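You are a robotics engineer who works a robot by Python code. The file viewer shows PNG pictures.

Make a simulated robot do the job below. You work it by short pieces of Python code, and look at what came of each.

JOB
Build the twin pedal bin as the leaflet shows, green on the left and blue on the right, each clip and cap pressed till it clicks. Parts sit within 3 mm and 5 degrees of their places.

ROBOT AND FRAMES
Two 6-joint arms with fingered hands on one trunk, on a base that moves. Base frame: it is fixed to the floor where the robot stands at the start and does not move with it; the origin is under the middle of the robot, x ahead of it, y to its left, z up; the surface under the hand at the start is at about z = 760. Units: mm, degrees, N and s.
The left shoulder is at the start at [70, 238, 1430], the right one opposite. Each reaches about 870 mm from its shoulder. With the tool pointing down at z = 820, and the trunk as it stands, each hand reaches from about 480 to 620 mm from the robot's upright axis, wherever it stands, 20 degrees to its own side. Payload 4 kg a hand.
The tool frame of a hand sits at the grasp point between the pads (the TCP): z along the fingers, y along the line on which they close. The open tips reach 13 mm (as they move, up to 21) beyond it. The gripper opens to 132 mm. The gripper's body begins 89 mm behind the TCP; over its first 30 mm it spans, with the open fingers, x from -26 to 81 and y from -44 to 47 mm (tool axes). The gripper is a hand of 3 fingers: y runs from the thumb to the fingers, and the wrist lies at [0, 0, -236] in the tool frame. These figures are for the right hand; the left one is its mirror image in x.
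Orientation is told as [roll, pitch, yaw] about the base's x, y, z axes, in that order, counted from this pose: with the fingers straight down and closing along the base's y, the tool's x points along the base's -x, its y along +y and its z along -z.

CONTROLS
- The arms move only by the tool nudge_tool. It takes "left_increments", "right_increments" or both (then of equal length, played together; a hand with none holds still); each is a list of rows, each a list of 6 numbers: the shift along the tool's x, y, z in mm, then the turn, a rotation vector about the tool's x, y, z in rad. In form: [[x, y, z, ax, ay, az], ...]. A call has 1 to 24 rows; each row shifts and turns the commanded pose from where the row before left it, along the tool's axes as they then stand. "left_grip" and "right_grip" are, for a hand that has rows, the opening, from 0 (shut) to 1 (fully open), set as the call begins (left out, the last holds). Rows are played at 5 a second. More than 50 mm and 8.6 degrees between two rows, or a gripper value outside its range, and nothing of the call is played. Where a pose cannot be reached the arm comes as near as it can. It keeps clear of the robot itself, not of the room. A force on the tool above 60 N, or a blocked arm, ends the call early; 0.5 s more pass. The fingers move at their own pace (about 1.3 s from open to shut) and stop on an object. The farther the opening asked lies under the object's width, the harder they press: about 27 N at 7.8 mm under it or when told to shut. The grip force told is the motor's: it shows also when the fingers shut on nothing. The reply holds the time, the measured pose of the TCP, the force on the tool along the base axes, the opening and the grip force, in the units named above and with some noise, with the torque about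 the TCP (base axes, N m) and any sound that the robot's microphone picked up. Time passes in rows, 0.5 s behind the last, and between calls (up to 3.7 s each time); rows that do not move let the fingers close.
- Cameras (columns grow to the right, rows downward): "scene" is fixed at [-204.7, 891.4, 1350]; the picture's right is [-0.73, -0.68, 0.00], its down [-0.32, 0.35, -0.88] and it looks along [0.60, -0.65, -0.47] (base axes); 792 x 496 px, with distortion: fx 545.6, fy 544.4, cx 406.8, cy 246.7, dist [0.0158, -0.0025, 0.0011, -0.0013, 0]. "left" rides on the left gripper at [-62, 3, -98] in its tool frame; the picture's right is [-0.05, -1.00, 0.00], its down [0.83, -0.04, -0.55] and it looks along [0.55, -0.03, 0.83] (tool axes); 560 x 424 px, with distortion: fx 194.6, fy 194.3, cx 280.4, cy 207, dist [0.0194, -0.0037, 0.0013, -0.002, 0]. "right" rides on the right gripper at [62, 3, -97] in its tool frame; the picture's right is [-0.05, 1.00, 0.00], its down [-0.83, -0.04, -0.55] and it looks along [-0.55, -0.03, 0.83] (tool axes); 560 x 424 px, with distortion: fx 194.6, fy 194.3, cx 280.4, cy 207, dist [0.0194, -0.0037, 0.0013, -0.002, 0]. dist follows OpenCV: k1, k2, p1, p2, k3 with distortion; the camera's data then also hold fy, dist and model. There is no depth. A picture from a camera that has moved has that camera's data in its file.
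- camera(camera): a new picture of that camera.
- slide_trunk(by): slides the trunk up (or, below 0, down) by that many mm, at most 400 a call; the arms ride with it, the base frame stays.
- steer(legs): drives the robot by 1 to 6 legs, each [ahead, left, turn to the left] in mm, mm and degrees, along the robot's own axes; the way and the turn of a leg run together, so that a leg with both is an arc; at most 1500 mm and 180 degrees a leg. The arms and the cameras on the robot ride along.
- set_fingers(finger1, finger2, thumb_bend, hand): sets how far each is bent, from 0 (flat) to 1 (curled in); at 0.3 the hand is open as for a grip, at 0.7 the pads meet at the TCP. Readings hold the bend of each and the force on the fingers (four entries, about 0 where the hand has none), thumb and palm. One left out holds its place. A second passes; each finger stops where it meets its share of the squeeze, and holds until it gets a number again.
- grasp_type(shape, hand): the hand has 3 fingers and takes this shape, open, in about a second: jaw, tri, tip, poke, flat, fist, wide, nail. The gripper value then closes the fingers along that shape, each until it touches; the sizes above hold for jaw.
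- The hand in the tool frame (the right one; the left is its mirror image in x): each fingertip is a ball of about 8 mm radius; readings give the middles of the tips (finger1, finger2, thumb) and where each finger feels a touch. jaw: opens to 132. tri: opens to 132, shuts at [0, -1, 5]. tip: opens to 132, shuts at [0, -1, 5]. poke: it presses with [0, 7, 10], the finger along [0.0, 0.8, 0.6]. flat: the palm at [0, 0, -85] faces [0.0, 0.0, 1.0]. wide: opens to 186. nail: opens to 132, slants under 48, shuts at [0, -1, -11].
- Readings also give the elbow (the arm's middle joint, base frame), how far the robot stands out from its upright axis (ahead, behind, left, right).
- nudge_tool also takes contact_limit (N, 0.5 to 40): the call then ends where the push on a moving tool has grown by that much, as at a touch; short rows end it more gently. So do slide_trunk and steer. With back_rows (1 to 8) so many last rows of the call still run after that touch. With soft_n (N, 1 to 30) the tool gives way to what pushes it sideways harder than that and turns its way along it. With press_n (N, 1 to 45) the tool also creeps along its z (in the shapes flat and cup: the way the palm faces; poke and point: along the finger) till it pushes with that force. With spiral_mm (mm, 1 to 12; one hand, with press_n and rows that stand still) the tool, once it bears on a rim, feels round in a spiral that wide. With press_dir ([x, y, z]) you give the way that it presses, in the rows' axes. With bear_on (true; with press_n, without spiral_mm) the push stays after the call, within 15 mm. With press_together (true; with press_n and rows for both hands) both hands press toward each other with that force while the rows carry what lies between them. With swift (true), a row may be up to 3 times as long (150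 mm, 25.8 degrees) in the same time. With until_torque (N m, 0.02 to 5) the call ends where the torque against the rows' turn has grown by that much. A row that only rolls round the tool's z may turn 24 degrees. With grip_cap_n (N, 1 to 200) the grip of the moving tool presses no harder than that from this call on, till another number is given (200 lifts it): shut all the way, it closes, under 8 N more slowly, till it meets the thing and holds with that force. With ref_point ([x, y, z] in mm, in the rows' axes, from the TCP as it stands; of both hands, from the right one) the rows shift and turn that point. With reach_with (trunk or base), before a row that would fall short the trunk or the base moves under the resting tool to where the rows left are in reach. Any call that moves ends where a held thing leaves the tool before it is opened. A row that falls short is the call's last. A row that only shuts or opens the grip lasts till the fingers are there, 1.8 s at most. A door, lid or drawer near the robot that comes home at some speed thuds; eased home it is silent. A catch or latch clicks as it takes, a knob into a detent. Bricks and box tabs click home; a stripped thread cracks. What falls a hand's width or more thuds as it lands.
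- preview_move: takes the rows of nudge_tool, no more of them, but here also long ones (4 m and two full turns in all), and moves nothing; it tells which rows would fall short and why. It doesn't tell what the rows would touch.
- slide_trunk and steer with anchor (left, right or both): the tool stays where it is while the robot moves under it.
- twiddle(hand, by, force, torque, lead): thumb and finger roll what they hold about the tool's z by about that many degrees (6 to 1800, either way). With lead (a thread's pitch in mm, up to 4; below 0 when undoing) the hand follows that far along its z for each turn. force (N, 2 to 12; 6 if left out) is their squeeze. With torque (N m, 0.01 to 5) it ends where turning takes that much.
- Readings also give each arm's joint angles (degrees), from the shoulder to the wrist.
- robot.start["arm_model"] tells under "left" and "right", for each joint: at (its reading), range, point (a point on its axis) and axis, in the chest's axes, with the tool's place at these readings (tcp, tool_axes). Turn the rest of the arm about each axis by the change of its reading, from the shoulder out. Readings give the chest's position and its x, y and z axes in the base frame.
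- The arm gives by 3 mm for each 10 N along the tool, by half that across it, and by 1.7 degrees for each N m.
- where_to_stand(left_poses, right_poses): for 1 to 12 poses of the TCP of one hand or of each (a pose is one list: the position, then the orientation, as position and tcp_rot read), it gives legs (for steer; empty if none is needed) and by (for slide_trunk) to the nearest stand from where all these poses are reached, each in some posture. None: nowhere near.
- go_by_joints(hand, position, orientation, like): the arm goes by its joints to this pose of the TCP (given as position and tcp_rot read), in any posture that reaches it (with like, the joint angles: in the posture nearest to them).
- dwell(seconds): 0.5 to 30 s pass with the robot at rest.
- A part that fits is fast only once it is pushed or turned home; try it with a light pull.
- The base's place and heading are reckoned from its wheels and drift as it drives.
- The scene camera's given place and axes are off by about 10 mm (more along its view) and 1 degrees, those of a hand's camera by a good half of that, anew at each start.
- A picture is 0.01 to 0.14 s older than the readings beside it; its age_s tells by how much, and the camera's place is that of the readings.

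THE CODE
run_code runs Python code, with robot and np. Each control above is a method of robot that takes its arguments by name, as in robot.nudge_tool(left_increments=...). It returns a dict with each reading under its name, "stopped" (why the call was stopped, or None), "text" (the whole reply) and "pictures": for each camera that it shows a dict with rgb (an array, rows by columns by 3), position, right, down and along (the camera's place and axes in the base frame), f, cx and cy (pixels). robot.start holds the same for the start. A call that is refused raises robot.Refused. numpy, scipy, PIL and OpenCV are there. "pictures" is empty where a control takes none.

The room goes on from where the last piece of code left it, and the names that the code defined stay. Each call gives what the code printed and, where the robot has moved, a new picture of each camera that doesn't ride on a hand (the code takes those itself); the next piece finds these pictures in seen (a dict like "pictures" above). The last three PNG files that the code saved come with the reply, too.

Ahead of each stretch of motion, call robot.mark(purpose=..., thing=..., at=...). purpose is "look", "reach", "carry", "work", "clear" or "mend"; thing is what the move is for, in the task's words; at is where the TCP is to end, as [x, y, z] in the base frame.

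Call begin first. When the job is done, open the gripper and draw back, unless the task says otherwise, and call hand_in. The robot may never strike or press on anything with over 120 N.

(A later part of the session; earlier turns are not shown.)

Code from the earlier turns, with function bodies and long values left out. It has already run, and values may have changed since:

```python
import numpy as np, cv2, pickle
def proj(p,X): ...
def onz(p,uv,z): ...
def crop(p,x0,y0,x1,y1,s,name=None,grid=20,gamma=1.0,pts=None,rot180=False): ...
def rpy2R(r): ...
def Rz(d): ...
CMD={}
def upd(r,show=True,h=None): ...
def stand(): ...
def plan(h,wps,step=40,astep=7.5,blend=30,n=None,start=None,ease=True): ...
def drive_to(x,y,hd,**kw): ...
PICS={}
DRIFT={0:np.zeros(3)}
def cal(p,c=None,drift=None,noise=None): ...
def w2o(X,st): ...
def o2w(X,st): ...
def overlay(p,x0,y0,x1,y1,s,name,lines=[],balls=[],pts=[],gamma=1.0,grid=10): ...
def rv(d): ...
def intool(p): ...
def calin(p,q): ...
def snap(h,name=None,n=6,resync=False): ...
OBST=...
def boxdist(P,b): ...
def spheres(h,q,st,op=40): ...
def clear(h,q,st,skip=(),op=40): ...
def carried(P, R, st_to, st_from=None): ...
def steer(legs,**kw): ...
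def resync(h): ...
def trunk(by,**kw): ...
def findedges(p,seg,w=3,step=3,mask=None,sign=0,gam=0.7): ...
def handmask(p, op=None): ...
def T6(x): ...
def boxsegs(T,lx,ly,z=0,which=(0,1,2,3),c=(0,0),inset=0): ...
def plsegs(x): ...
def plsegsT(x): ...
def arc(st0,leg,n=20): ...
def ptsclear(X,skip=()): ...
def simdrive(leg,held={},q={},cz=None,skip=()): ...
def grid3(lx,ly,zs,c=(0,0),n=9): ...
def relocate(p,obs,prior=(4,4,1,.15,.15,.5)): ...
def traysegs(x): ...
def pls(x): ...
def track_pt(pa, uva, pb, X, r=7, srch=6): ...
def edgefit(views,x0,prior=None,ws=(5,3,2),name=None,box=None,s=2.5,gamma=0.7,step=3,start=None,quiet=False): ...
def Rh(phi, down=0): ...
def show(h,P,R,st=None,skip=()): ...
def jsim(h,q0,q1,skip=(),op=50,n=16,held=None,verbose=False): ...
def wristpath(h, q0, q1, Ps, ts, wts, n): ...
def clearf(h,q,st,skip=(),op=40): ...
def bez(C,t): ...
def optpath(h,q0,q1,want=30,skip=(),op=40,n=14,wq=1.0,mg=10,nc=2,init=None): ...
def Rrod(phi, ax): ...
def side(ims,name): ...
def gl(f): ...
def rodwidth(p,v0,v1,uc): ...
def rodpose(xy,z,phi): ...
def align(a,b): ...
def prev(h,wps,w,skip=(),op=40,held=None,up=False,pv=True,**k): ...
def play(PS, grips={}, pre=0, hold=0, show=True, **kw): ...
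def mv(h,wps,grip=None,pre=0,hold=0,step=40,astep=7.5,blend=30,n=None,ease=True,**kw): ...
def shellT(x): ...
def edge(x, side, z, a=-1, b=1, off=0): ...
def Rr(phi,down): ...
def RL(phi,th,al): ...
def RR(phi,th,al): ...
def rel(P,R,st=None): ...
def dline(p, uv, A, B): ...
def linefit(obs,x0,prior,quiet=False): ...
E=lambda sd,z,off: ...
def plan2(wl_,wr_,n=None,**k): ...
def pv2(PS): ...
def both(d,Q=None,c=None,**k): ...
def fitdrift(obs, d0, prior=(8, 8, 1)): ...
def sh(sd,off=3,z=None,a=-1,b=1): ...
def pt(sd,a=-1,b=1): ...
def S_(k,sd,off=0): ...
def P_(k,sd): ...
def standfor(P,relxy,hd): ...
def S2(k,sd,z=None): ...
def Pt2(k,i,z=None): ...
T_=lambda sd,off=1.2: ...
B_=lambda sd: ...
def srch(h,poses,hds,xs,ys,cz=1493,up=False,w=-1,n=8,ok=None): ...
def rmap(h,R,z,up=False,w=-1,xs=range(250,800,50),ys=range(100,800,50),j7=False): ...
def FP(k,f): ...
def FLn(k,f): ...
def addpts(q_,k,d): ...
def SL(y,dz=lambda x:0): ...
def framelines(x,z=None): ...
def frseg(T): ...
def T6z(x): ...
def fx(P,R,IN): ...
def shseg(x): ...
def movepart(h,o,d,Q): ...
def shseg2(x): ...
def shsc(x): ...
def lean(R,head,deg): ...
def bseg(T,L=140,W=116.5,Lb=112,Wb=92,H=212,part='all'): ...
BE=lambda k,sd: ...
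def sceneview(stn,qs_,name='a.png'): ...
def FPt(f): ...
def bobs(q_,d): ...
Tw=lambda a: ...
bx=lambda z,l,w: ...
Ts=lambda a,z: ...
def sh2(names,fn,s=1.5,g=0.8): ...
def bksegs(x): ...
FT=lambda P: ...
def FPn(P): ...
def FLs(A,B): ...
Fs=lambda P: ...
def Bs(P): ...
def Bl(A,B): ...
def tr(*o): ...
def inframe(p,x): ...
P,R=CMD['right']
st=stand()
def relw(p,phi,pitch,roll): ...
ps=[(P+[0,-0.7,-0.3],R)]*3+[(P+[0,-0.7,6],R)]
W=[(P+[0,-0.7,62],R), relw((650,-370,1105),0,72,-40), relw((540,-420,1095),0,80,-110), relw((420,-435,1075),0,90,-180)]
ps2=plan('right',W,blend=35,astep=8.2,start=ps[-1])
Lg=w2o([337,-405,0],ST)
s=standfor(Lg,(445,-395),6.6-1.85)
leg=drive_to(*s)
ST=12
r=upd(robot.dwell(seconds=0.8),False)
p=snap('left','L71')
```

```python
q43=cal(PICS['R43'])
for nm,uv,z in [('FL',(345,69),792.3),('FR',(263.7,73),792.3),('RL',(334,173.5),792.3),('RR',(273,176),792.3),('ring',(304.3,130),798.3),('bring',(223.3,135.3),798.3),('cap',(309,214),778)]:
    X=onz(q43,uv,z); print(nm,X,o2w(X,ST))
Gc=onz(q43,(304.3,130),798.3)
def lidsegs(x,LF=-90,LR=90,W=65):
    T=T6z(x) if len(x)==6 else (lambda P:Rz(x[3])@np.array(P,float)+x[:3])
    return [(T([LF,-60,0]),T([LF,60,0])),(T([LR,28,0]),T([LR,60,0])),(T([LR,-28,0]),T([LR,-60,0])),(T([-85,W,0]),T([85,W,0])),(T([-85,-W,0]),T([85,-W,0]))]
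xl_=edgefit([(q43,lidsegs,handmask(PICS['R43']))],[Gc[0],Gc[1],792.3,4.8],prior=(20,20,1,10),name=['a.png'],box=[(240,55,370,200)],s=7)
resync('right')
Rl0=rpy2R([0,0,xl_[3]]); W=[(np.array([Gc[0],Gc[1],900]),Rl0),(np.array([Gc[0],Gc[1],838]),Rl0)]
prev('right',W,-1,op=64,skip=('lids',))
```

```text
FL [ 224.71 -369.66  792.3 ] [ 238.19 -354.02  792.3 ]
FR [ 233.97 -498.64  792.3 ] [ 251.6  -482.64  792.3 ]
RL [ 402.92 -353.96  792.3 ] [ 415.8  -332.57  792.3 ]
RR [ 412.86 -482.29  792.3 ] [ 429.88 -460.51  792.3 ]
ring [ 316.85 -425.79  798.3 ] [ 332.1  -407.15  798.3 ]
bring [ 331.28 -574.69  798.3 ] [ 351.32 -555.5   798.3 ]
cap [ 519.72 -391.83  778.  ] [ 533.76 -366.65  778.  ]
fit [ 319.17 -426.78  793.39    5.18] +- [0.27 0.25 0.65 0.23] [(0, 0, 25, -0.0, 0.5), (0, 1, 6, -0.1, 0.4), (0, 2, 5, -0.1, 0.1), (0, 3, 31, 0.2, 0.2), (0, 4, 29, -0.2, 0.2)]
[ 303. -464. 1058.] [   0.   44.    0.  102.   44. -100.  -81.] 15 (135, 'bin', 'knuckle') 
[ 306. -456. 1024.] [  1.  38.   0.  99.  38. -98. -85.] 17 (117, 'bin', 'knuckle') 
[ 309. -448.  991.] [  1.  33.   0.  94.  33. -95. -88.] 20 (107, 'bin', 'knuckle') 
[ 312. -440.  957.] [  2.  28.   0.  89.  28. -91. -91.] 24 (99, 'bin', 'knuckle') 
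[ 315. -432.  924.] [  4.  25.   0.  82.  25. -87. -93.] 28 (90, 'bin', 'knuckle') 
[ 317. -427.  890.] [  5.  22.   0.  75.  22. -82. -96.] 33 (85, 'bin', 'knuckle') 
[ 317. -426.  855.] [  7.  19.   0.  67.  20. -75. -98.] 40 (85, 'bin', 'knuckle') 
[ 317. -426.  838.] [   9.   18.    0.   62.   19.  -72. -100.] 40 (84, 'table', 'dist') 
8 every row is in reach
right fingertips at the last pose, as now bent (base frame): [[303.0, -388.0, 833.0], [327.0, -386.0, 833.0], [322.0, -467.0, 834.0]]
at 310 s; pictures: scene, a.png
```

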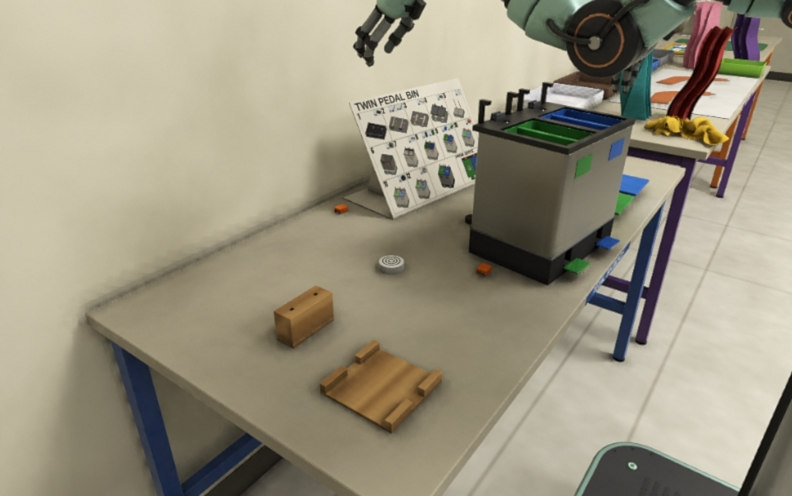

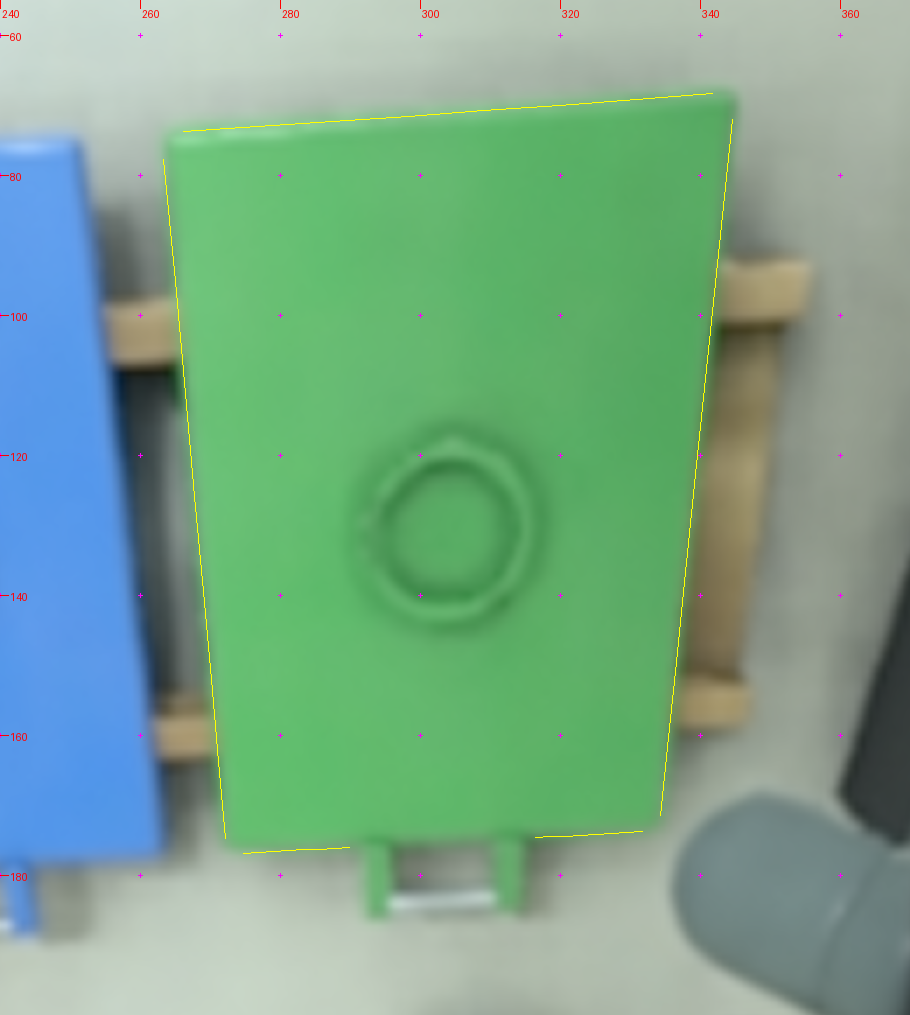

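```python
DRIFT[12]=DRIFT[11]+[3.0,2,0.0]
Rl0=rpy2R([0,0,4.8]); Pg=np.array([318.5,-426.3,836]); W=[(Pg+[0,0,60],Rl0),(Pg,Rl0)]
robot.mark(purpose='reach',thing='green lid',at=[318.5,-426.3,803])
r=mv('right',W,step=42,hold=1)
p=snap('right','R44'); crop(p,0,0,560,424,2,'a.png',gamma=0.8); crop(p,220,110,340,290,6,'b.png',10,gamma=1)
```

```text
right t 312.6 pos [ 318.4 -426.5  835.1] err [-0.1 -0.2 -0.9] [-0.1  0.1  0.1] F [-0.4, 0.0, 0.3] M [0.0, 0.02, 0.0] w 63.0 ff [0.1, 0.1, 0.1, 0.0, 0.1, 0.0] q [9.3, 18.2, 0.0, 61.3, 18.8, -71.8, -99.1] 
R44 tool [ 318.68 -426.68  836.01] [-0.13 -0.19  4.72] minus cmd [ 0.18 -0.38  0.01]
at 313 s; pictures: scene, a.png, b.png
```

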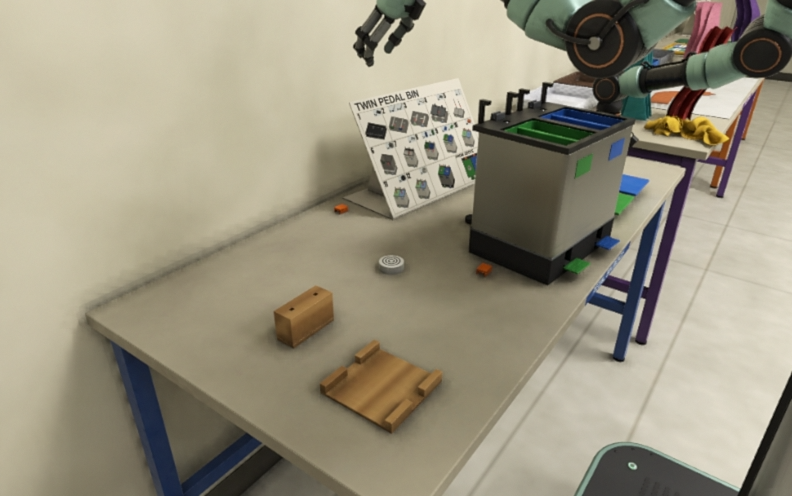

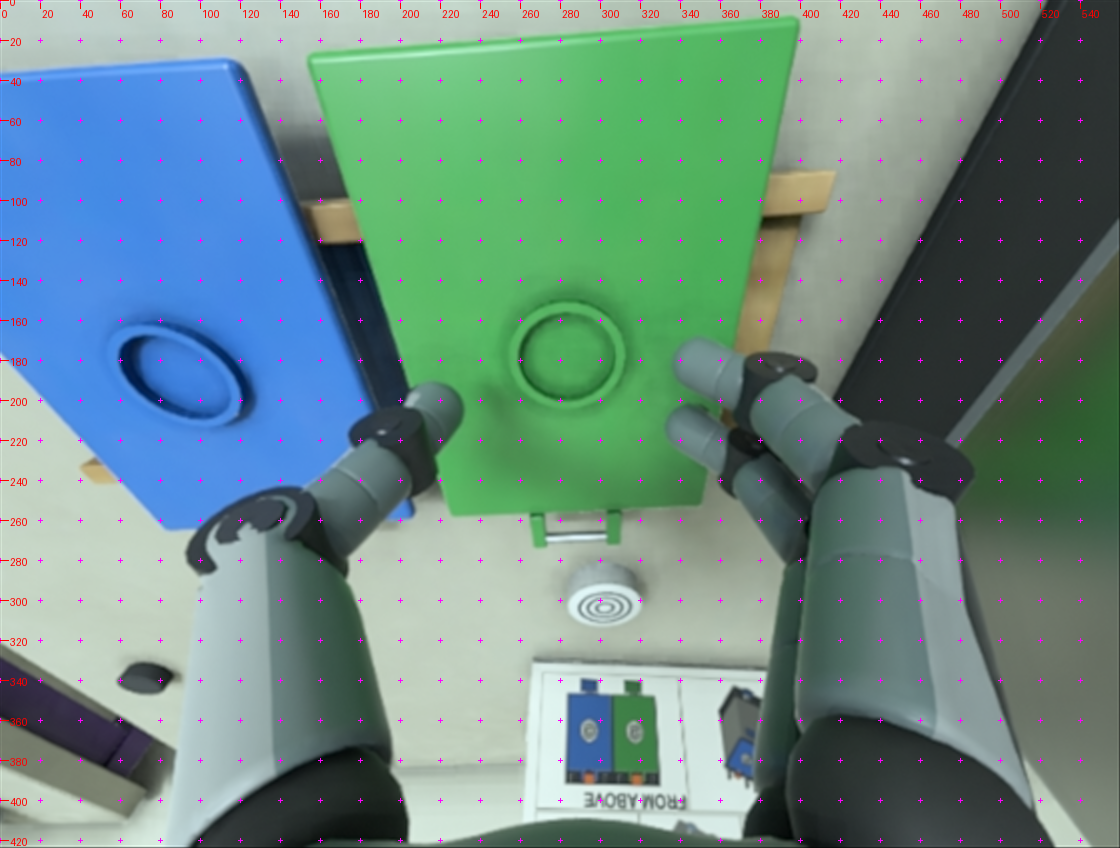

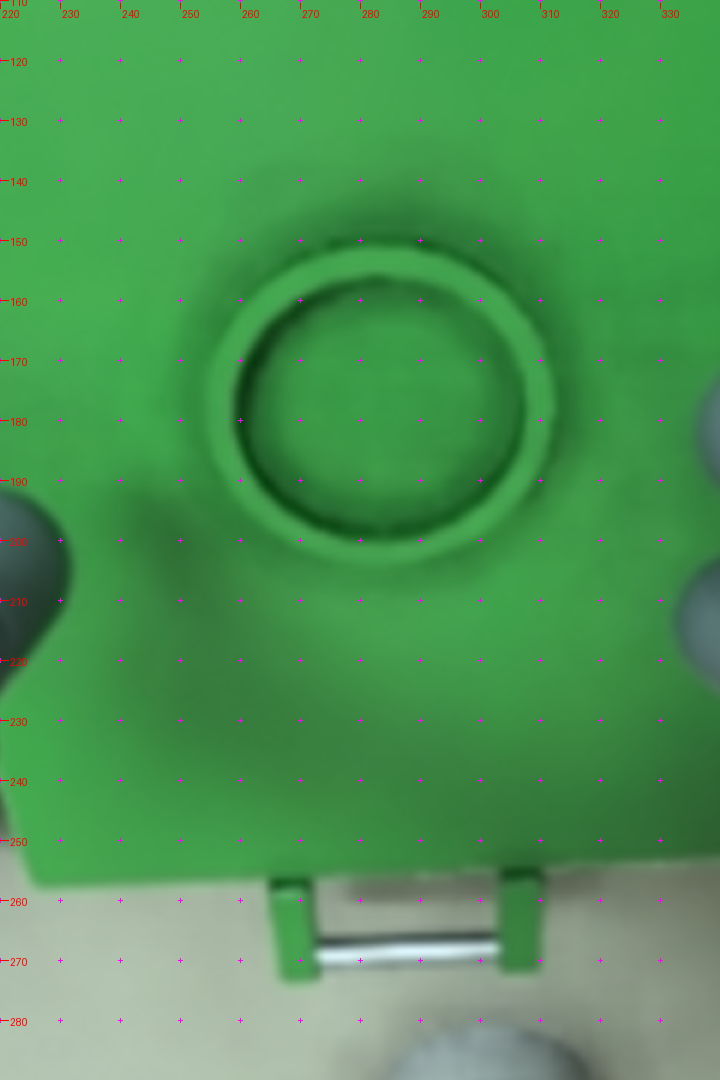

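```python
q44=cal(PICS['R44']); m44=handmask(PICS['R44'])
def lidsegs2(x):
    T=lambda P:Rz(x[3])@np.array(P,float)+x[:3]; LF=-x[4];LR=x[4];W=x[5]
    return [(T([LF,-60,0]),T([LF,60,0])),(T([LR,28,0]),T([LR,60,0])),(T([LR,-28,0]),T([LR,-60,0])),(T([-85,W,0]),T([85,W,0])),(T([-85,-W,0]),T([85,-W,0]))]
xl2=edgefit([(q43,lidsegs2,handmask(PICS['R43'])),(q44,lidsegs2,m44)],[319,-426.5,792.5,4.8,90,65],prior=(20,20,5,10,3,3),name=[None,'a.png'],box=[None,(140,0,420,290)],s=4)
def inlid(X,x=xl2): return Rz(-x[3])@(np.array(X)-x[:3])
for z in (5,6,7):
    print(z,[inlid(onz(q44,uv,xl2[2]+z)).round(1).tolist() for uv in [(254.2,178.5),(312.6,177.3),(283,151),(283.3,203.8),(259,178.5),(307.7,177.3),(283,156),(283.3,200.3)]])
for z in (0,3,4):
    print(z,[inlid(onz(q44,uv,xl2[2]+z)).round(1).tolist() for uv in [(266.5,273.5),(273.3,273.3),(303.3,272.2),(310,272),(288,268.2),(288,265.5),(288,270.6),(265,258.5)]])
crop(q44,40,150,140,225,10,'b.png',5,0.8)
```

```text
fit [ 319.05 -426.    792.43    4.94   90.64   65.83] +- [0.23 0.1  0.54 0.08 0.32 0.25] [(0, 0, 24, -0.3, 0.4), (0, 1, 5, -0.2, 0.4), (0, 2, 5, -0.1, 0.1), (0, 3, 31, -0.6, 0.6), (0, 4, 29, -0.2, 0.2), (1, 0, 60, 0.0, 0.1), (1, 1, 10, 0.4, 0.4), (1, 2, 10, 0.4, 0.4), (1, 3, 40, 0.1, 0.1), (1, 4, 50, 0.0, 0.2)]
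5 [[-1.2, -21.9, 5.0], [0.2, 23.0, 5.0], [-21.4, 1.3, 5.0], [23.2, -0.7, 5.0], [-1.0, -18.2, 5.0], [-0.0, 19.2, 5.0], [-17.8, 1.1, 5.0], [19.7, -0.5, 5.0]]
6 [[-1.7, -21.7, 6.0], [-0.3, 22.8, 6.0], [-21.7, 1.3, 6.0], [22.5, -0.6, 6.0], [-1.5, -18.1, 6.0], [-0.5, 19.1, 6.0], [-18.1, 1.1, 6.0], [19.1, -0.5, 6.0]]
7 [[-2.2, -21.5, 7.0], [-0.7, 22.6, 7.0], [-22.0, 1.3, 7.0], [21.9, -0.6, 7.0], [-2.0, -17.9, 7.0], [-1.0, 19.0, 7.0], [-18.4, 1.1, 7.0], [18.5, -0.5, 7.0]]
0 [[119.1, -24.2, 0.0], [119.2, -16.5, 0.0], [119.2, 17.3, 0.0], [119.2, 24.8, 0.0], [111.4, 0.4, 0.0], [106.9, 0.5, 0.0], [115.5, 0.2, 0.0], [94.4, -23.5, 0.0]]
3 [[115.2, -23.7, 3.0], [115.3, -16.1, 3.0], [115.3, 17.0, 3.0], [115.3, 24.4, 3.0], [107.7, 0.4, 3.0], [103.3, 0.6, 3.0], [111.6, 0.3, 3.0], [91.0, -22.9, 3.0]]
4 [[113.9, -23.5, 4.0], [114.0, -16.0, 4.0], [114.0, 16.9, 4.0], [114.0, 24.2, 4.0], [106.4, 0.4, 4.0], [102.1, 0.6, 4.0], [110.4, 0.3, 4.0], [89.9, -22.7, 4.0]]
at 313 s; pictures: a.png, b.png
```

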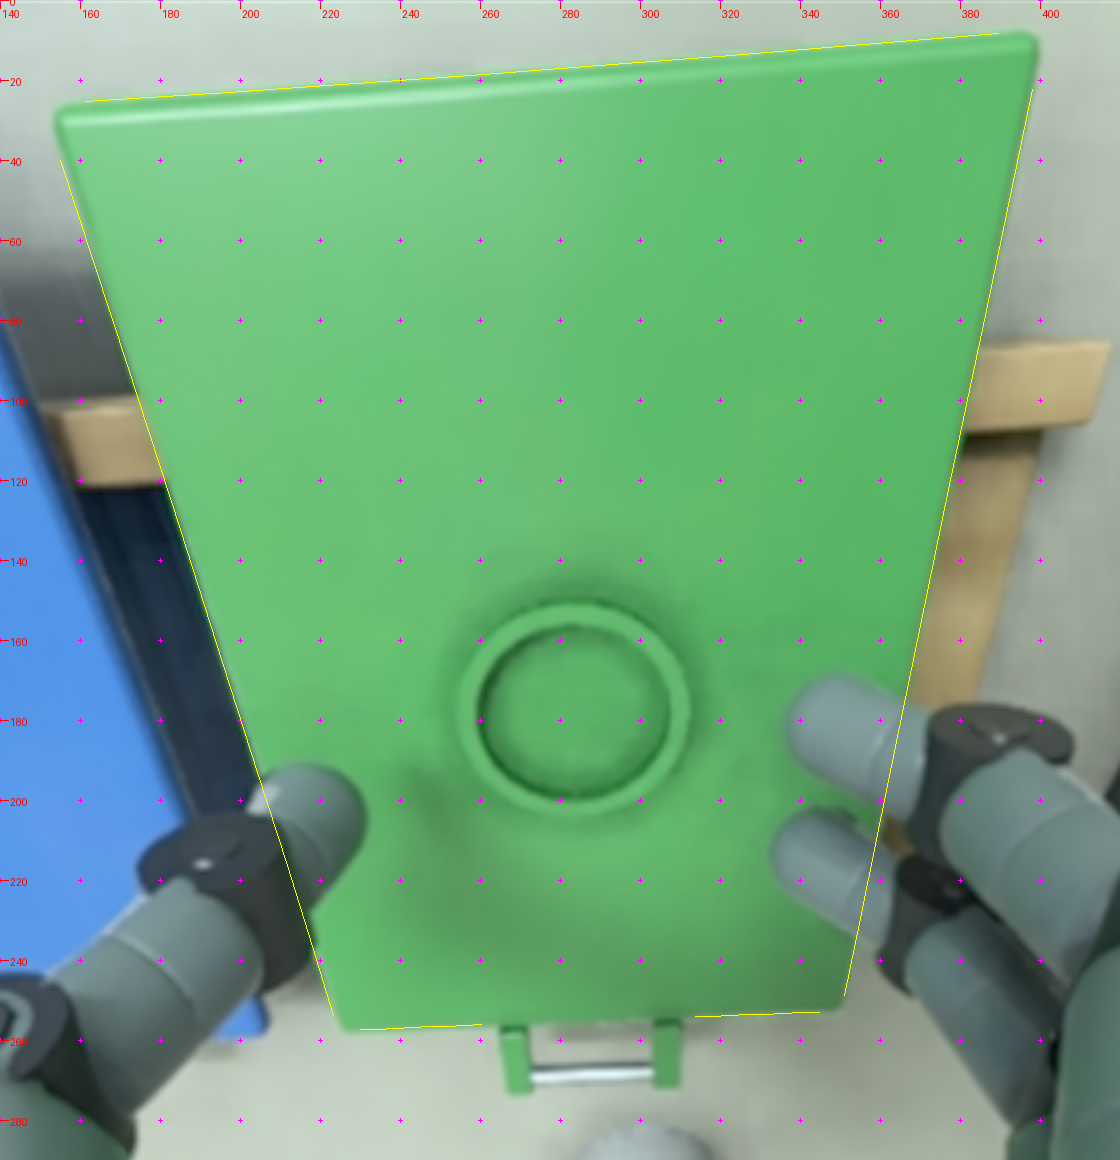

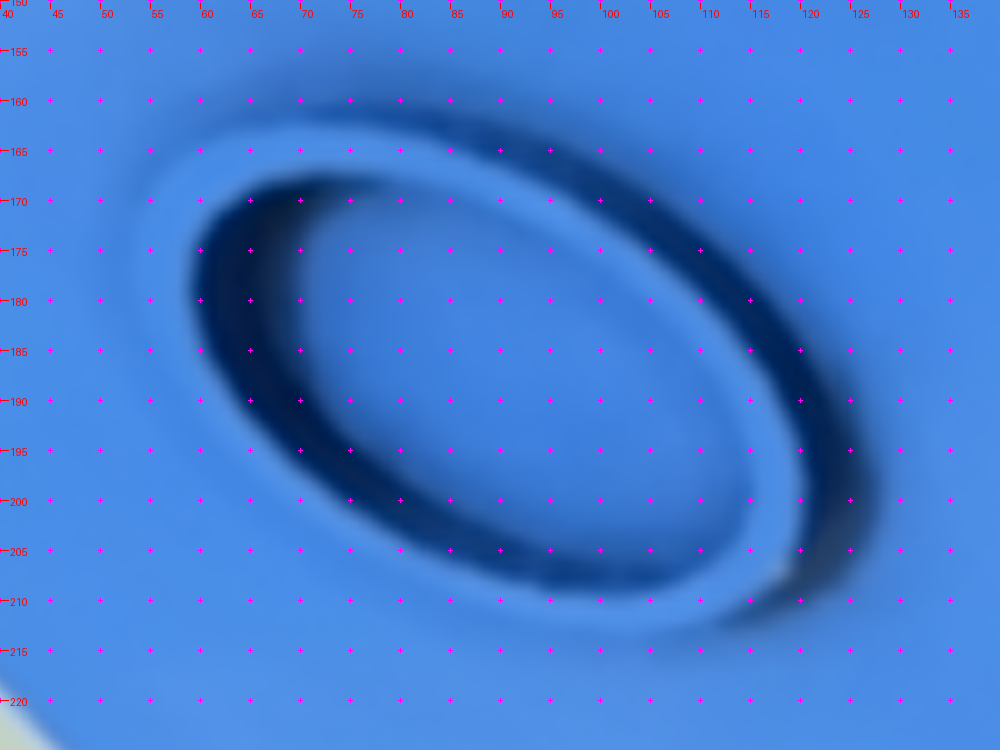

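```python
from scipy.optimize import least_squares
def circ(c,r,z,n=60): th=np.linspace(0,2*np.pi,n); return np.c_[c[0]+r*np.cos(th),c[1]+r*np.sin(th),np.full(n,z)]
def rr(p,uv,z,c): X=onz(p,uv,z); return np.hypot(*(X[:2]-c[:2]))
top_o=[(53,178),(62,164.5),(75,162.3),(100,170),(115,185),(120.5,200),(115,211),(100,213.3),(80,207),(62,194)]
top_i=[(59,179),(72,167.3),(95,172.5),(115,200),(100,209.5),(75,201)]
base_o=[(128,199),(124,186.5),(100,165.5),(123,208)]; base_i=[(70,180),(73.5,191),(85,200)]
def f_(x): 
    c=x[:2]; return [rr(q44,u,792.4+x[2],c)-x[3] for u in top_o]+[rr(q44,u,792.4+x[2],c)-x[4] for u in top_i]+[rr(q44,u,792.4,c)-x[3] for u in base_o]+[rr(q44,u,792.4,c)-x[4] for u in base_i]
s_=least_squares(f_,[331,-574,6,22,18.5]); print(s_.x,np.round(s_.fun,1))
```

```text
[ 333.56 -576.74    5.77   22.9    18.83] [ 0.3 -0.5 -0.   1.  -0.6 -1.  -0.4 -0.4 -0.5  0.   0.6  0.2  0.5 -0.9 -0.4  0.4  1.1  0.  -0.6  1.5 -1.7  0.7  0.6]
at 313 s; pictures: none, as the robot has not moved
```

```python
P,R=CMD['right']; R=rv([0.13,0.17,0])@Rz(0.15)@R
r=play({'right':[(P+[0,0.2,-d],R) for d in [10,20,26]]},{'right':53})
P,R=CMD['right']
r=play({'right':[(P+[0,0,-d],R) for d in [2,4,6,8,10]]},contact_limit=3)
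r=upd(robot.dwell(seconds=0.5),False); print(r['right_mean force'],r['right_position'],r['right_fingertips'],r.get('right_touch'),r['right_finger forces'])
p=snap('right','R45'); crop(p,200,130,370,320,6,'a.png',10,gamma=1)
```

```text
right t 313.6 pos [ 319.7 -425.7  809.1] err [ 1.2  0.4 -0.9] [ 0.3  0.1 -0.2] F [0.0, -0.8, 0.0] M [0.02, 0.02, 0.0] w 52.5 ff [0.1, 0.0, 0.0, 0.0, 0.0, 0.1] q [12.8, 17.0, 0.0, 51.8, 18.4, -66.4, -101.6] 
right t 314.8 pos [ 321.  -426.6  808.2] err [ 2.5 -0.5  8.2] [ 0.2  0.1 -0.2] F [0.3, 0.1, 2.3] M [0.02, 0.01, -0.01] w 52.6 ff [0.1, 1.1, 0.0, 0.0, 0.7, 0.0] q [13.1, 16.9, 0.0, 51.0, 18.4, -65.9, -101.8] [None, [-12.4, 35.0, 14.8], [-1.6, -40.6, 14.1]]
STOPPED stopped in row 3 (right hand): the force on the tool changed by as much as was asked; the commanded pose now lies on the row's line, as far along as the tool got
[0.33, 0.6, 1.66] [320.8, -426.6, 808.2] [[12.3, 34.9, 4.6], [-11.7, 36.0, 6.5], [0.1, -36.8, 5.0]] [None, [-13.9, 34.9, 14.2], None] [0.0, 1.6, 0.0, 0.0, 0.1, 0.0]
R45 tool [ 320.7  -425.71  808.  ] [0.4  0.17 4.74] minus cmd [-0.2   0.41 -0.1 ]
at 315 s; pictures: scene, a.png
```

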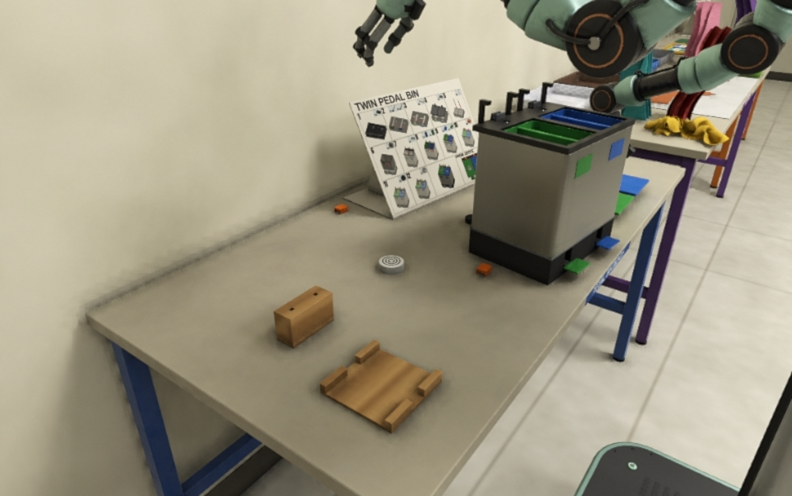

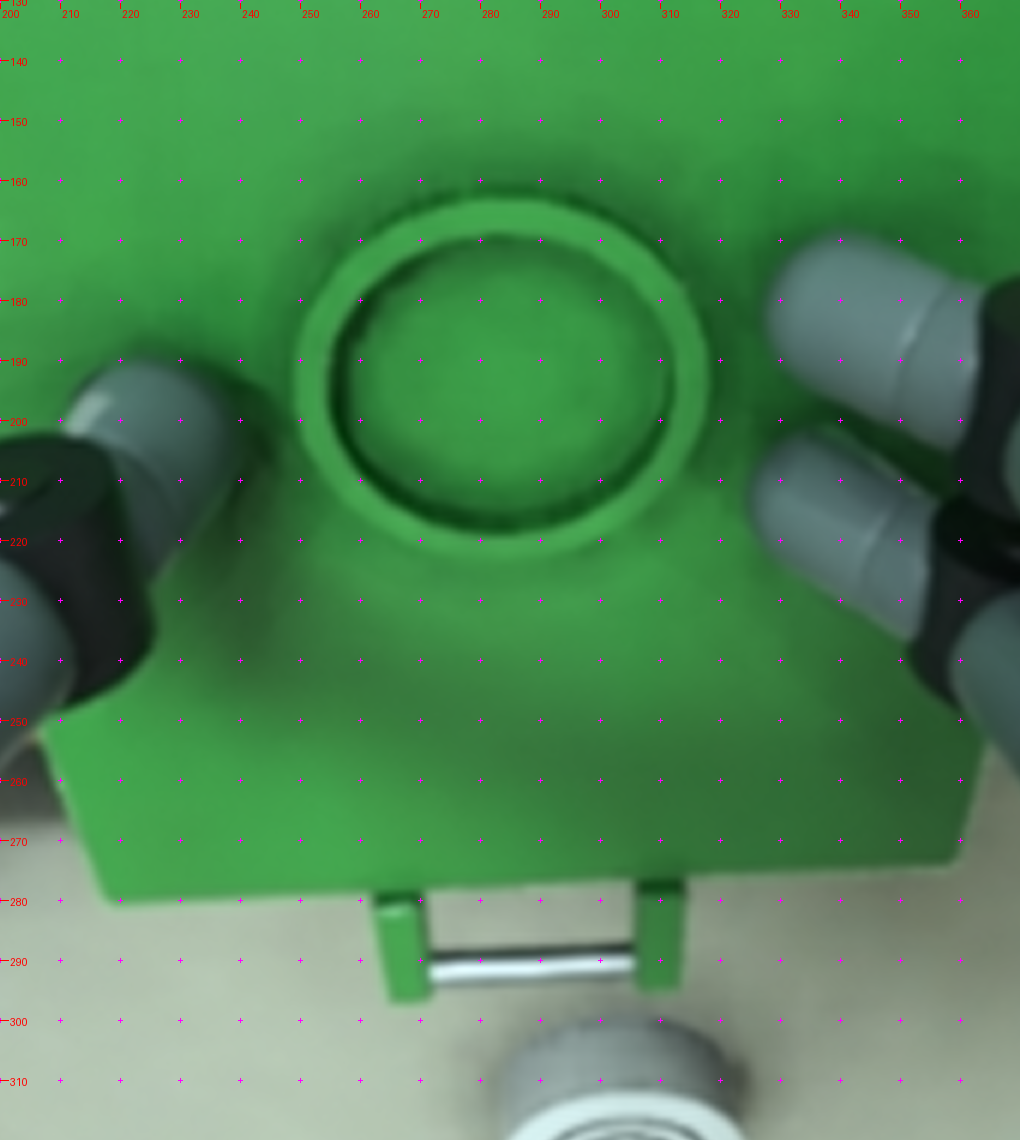

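```python
t45=intool(PICS['R45'])
pts=[(249,194),(318.3,192),(283.5,162.7),(283.5,223.3),(259,172),(308,171),(259,215),(308,213.5)]
for zt in (7.5,8.3,9):
    X=np.array([onz(t45,u,zt) for u in pts]); s_=least_squares(lambda c:np.hypot(X[:,0]-c[0],X[:,1]-c[1])-c[2],[0,0,22]); print(zt,s_.x)
print(proj(t45,PICS['R45']['tips']))
```

```text
7.5 [ 2.37  1.   21.77]
8.3 [ 1.9   0.99 21.93]
9 [ 1.49  0.98 22.08]
[[340.78 181.13]
 [337.4  212.69]
 [223.59 203.76]]
at 315 s; pictures: none, as the robot has not moved
```

```python
P,R=CMD['right']
Pn=P+R@[1.8,0,0]
r=play({'right':[(Pn,R)]},{'right':0},hold=8,press_n=4,grip_cap_n=14)
print(r['right_fingertips'],r['right_bend'],r['right_grasp_force'])
p=snap('right','R46'); crop(p,200,130,370,320,6,'a.png',10,gamma=1)
```

```text
right t 317.3 pos [ 318.  -426.7  807.5] err [-1.11 -0.43 -0.61] [-0.   0.  -0.1] F [-0.09, 0.18, 3.88] M [-0.05, -0.03, -0.03] w 35.1 ff [2.1, 2.2, 0.0, 0.0, 5.0, 0.0] q [12.9, 17.0, 0.0, 51.1, 18.4, -65.8, -101.7] [[9.5, 19.8, 10.7], [-10.5, 21.0, 9.0], [-1.2, -21.9, 9.7]]
[[12.5, 23.4, 4.7], [-11.7, 25.1, 5.2], [0.0, -25.9, 3.9]] [0.6, 0.6, 0.6] 5.0
R46 tool [ 317.49 -426.09  807.18] [0.22 0.19 4.76] minus cmd [-0.25  0.3  -0.16]
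at 317 s; pictures: scene, a.png
```

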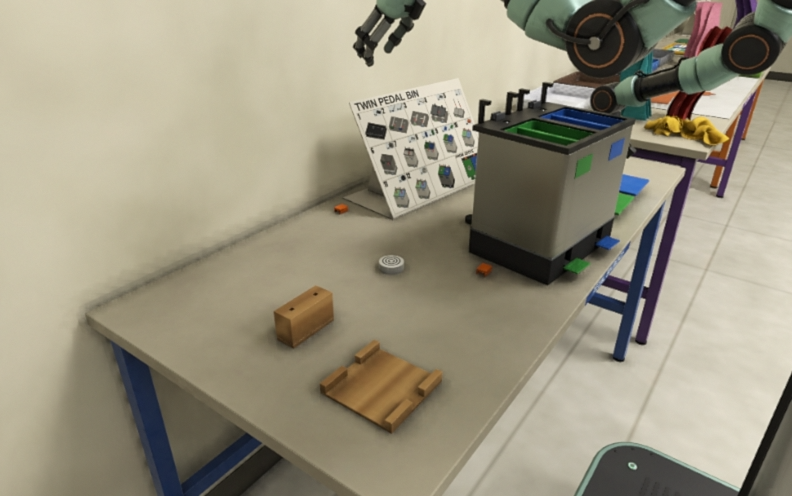

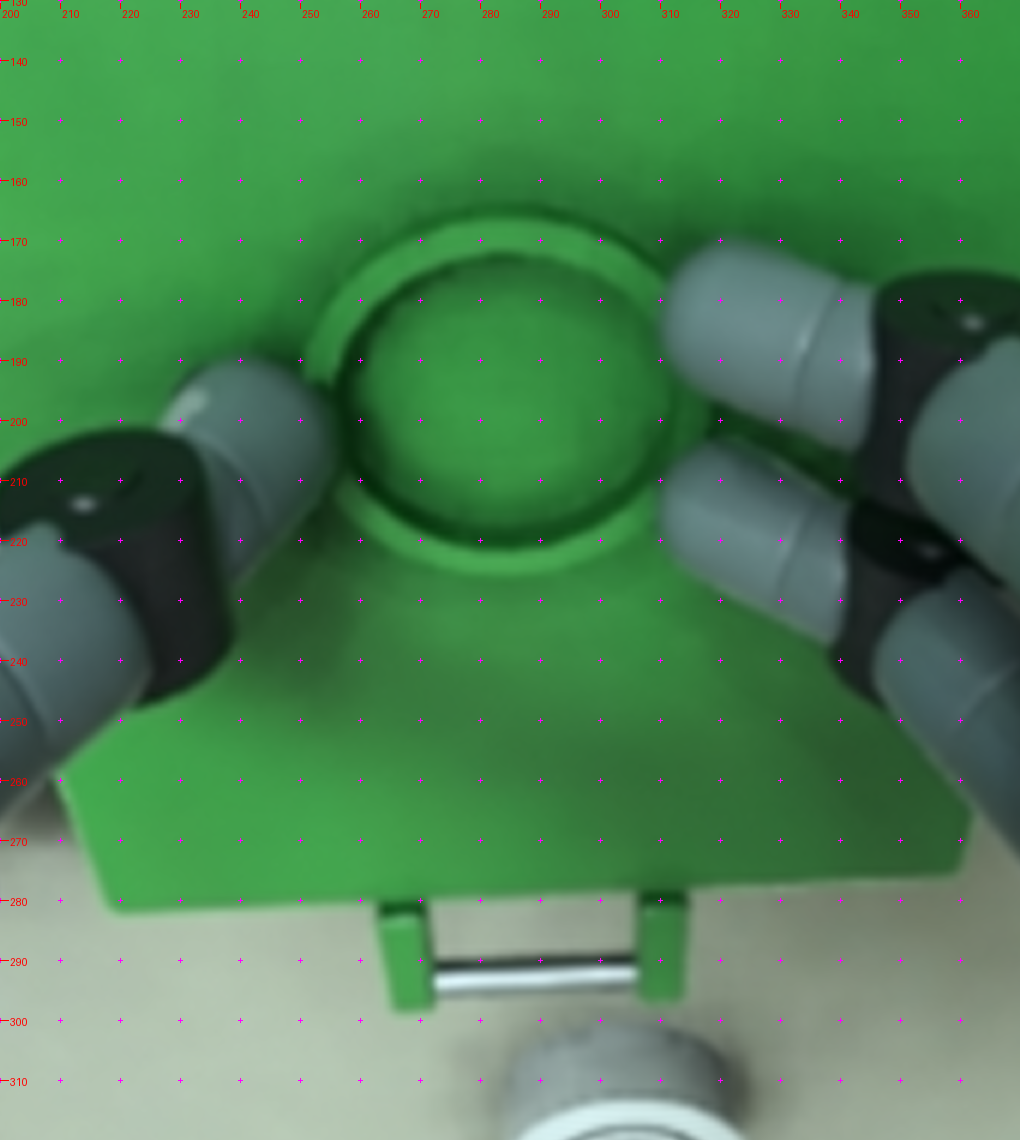

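```python
P,R=CMD['right']
robot.mark(purpose='mend',thing='green lid',at=list(map(float,P+[0,0,13])))
r=play({'right':[(P+[0,0,d],R) for d in [1,6,13]]},{'right':46},pre=1,grip_cap_n=200)
r=upd(robot.grasp_type(shape='nail',hand='right'),False); print(r['right_fingertips'],r['right_gripper_width'],r['right_bend'])
r=play({'right':[CMD['right']]},{'right':47},hold=3); print(r['right_fingertips'],r['right_gripper_width'],r['right_bend'])
p=snap('right','R47'); crop(p,150,120,420,320,5,'a.png',10,gamma=0.8); print(r['text'])
```

```text
right t 319.2 pos [ 318.7 -426.8  819.6] err [ 0.95 -0.4  -0.74] [ 0.   0.1 -0. ] F [-0.2, 0.3, 0.3] M [0.02, 0.01, 0.0] w 46.0 ff [0.0, 0.0, 0.0, 0.0, 0.0, 0.0] q [11.3, 17.5, 0.0, 55.4, 18.8, -68.5, -100.7] 
[[11.5, 73.0, 5.8], [-12.4, 72.3, 5.8], [-0.4, -73.8, 5.6]] 131.8 [0.31, 0.31, 0.31]
right t 322.6 pos [ 318.6 -426.9  820. ] err [ 0.85 -0.5  -0.34] [ 0.   0.1 -0. ] F [-0.15, 0.02, 0.01] M [0.0, 0.03, 0.01] w 48.4 ff [0.0, 0.0, 0.0, 0.0, 0.0, 0.1] q [11.2, 17.6, 0.0, 55.6, 18.8, -68.6, -100.7] 
[[12.2, 31.5, -11.0], [-11.5, 32.1, -10.9], [0.6, -32.4, -11.6]] 48.4 [0.59, 0.59, 0.42]
R47 tool [ 318.12 -426.28  818.41] [0.39 0.16 4.77] minus cmd [ 0.38  0.11 -1.93]
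time: 322.6
left_position: [550.0, 129.0, 1186.8]
left_tcp_rot: [-8.8, -35.3, 6.3]
left_force: [-0.5, 0.1, 0.8]
left_mean force: [-0.12, -0.12, -0.03]
left_moment: [-0.02, -0.04, 0.02]
left_gripper_width: 44.9
left_grasp_force: 0.0
left_shape: tip
left_bend: [0.57, 0.57, 0.56]
left_finger forces: [0.0, 0.1, 0.0, 0.0, 0.1, 0.0]
left_fingertips: [[-12.2, 29.7, 5.1], [12.4, 29.7, 5.3], [0.0, -31.8, 3.6]]
left_joint angles: [36.5, -9.4, 0.0, 81.5, -1.5, -82.5, 91.7]
left_elbow: [118.2, 137.3, 1255.9]
right_position: [318.6, -426.9, 820.0]
right_tcp_rot: [0.3, 0.3, 4.7]
right_force: [0.3, -0.9, 0.3]
right_mean force: [-0.15, 0.02, 0.01]
right_moment: [0.0, 0.03, 0.01]
right_gripper_width: 48.4
right_grasp_force: 0.1
right_shape: nail
right_bend: [0.59, 0.59, 0.42]
right_finger forces: [0.0, 0.0, 0.0, 0.0, 0.0, 0.1]
right_fingertips: [[12.2, 31.5, -11.0], [-11.5, 32.1, -10.9], [0.6, -32.4, -11.6]]
right_joint angles: [11.2, 17.6, 0.0, 55.6, 18.8, -68.6, -100.7]
right_elbow: [36.4, -390.4, 1198.0]
right joints allow a turn about the tool's z of: [270.0, -70.0]
trunk travel left (down, up): [-939.0, 1.0]
robot x, y, heading: [-147.7, -67.6, 4.8]
stands out: [741.0, 269.0, 300.0, 473.0]
chest position: [-145.1, -69.9, 1491.6]
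chest axes: [[0.9966, 0.0823, -0.0027], [-0.0823, 0.9966, 0.0007], [0.0028, -0.0005, 1.0]]
at 323 s; pictures: scene, a.png
```

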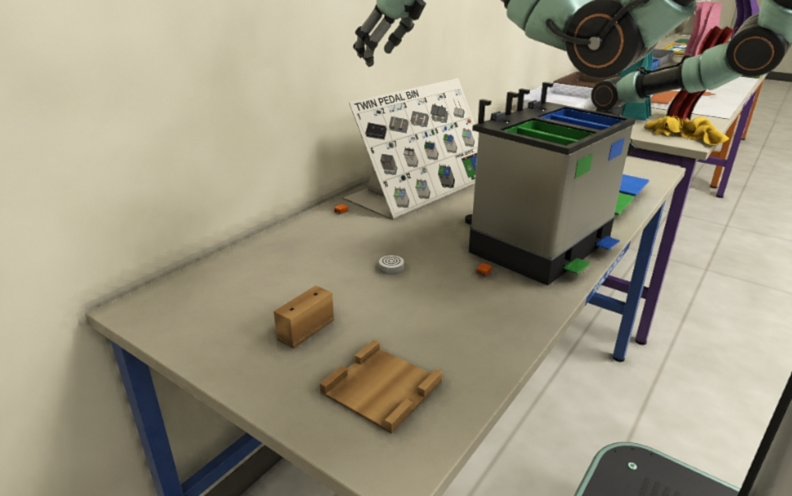

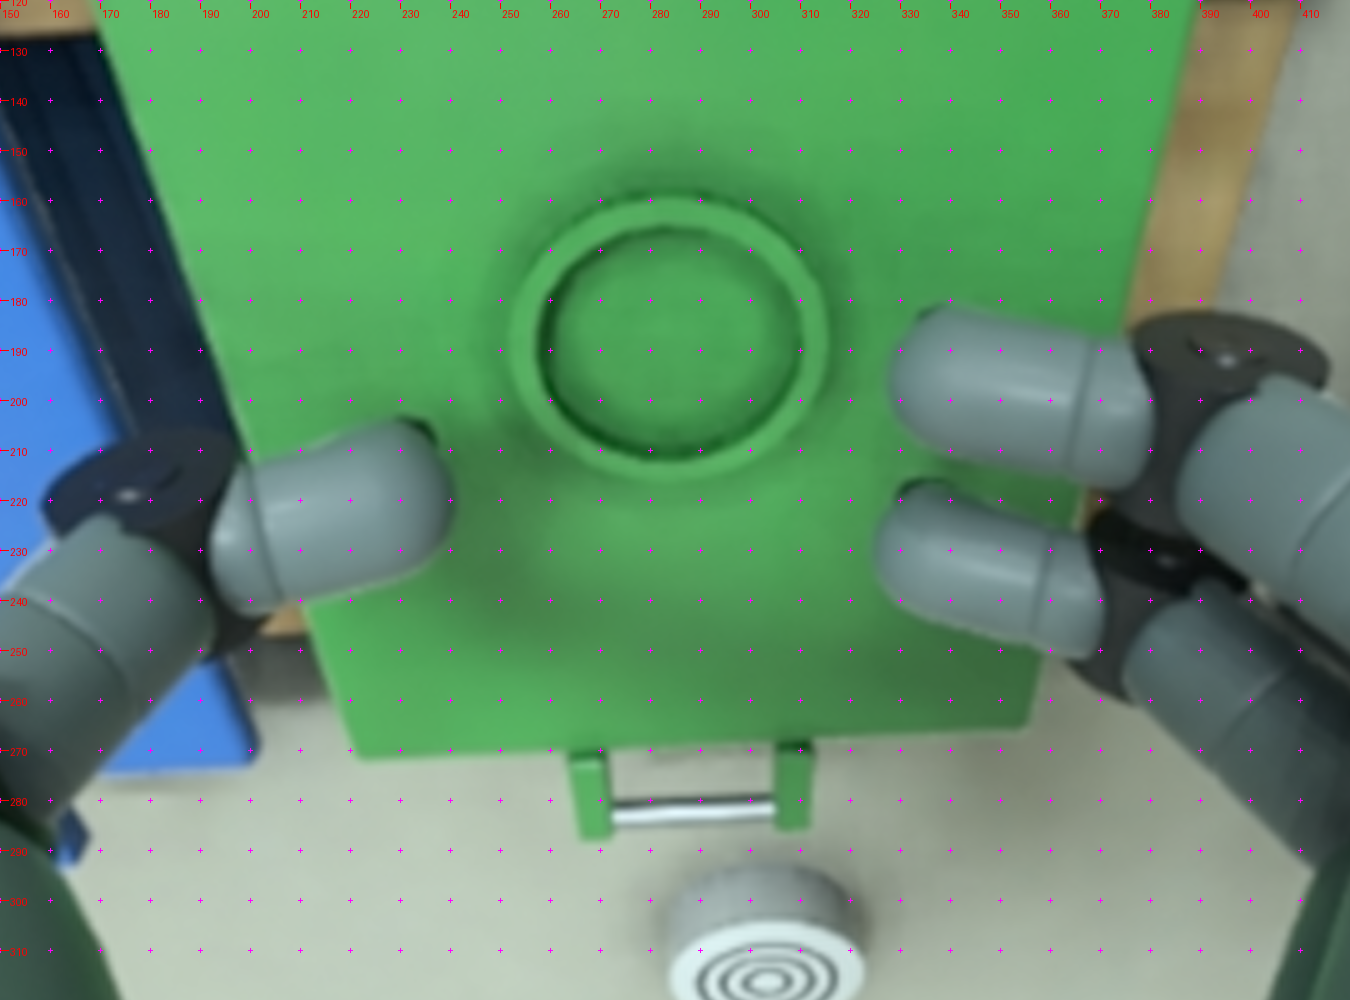

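```python
t47=intool(PICS['R47'])
a=crop(t47,205,190,255,245,14,None,5,0.7); b=crop(t47,315,172,365,245,14,None,5,0.7); side([a,b],'a.png')
print(proj(t47,PICS['R47']['tips']))
for z in (-4,-2,0): print(z,[onz(t47,u,z).round(1).tolist() for u in [(237.5,206),(233,203),(333,182.5),(329,217.5)]])
overlay(t47,200,170,380,260,8,'b.png',balls=[(t,8) for t in PICS['R47']['tips']])
```

```text
[[341.95 194.91]
 [338.02 229.85]
 [223.99 218.71]]
-4 [[3.7, -25.7, -4.0], [5.9, -27.9, -4.0], [16.0, 28.1, -4.0], [-7.4, 28.0, -4.0]]
-2 [[2.4, -26.3, -2.0], [4.7, -28.6, -2.0], [15.0, 28.7, -2.0], [-8.9, 28.5, -2.0]]
0 [[1.2, -26.9, 0.0], [3.4, -29.2, 0.0], [14.0, 29.2, 0.0], [-10.5, 29.0, 0.0]]
at 323 s; pictures: a.png, b.png
```

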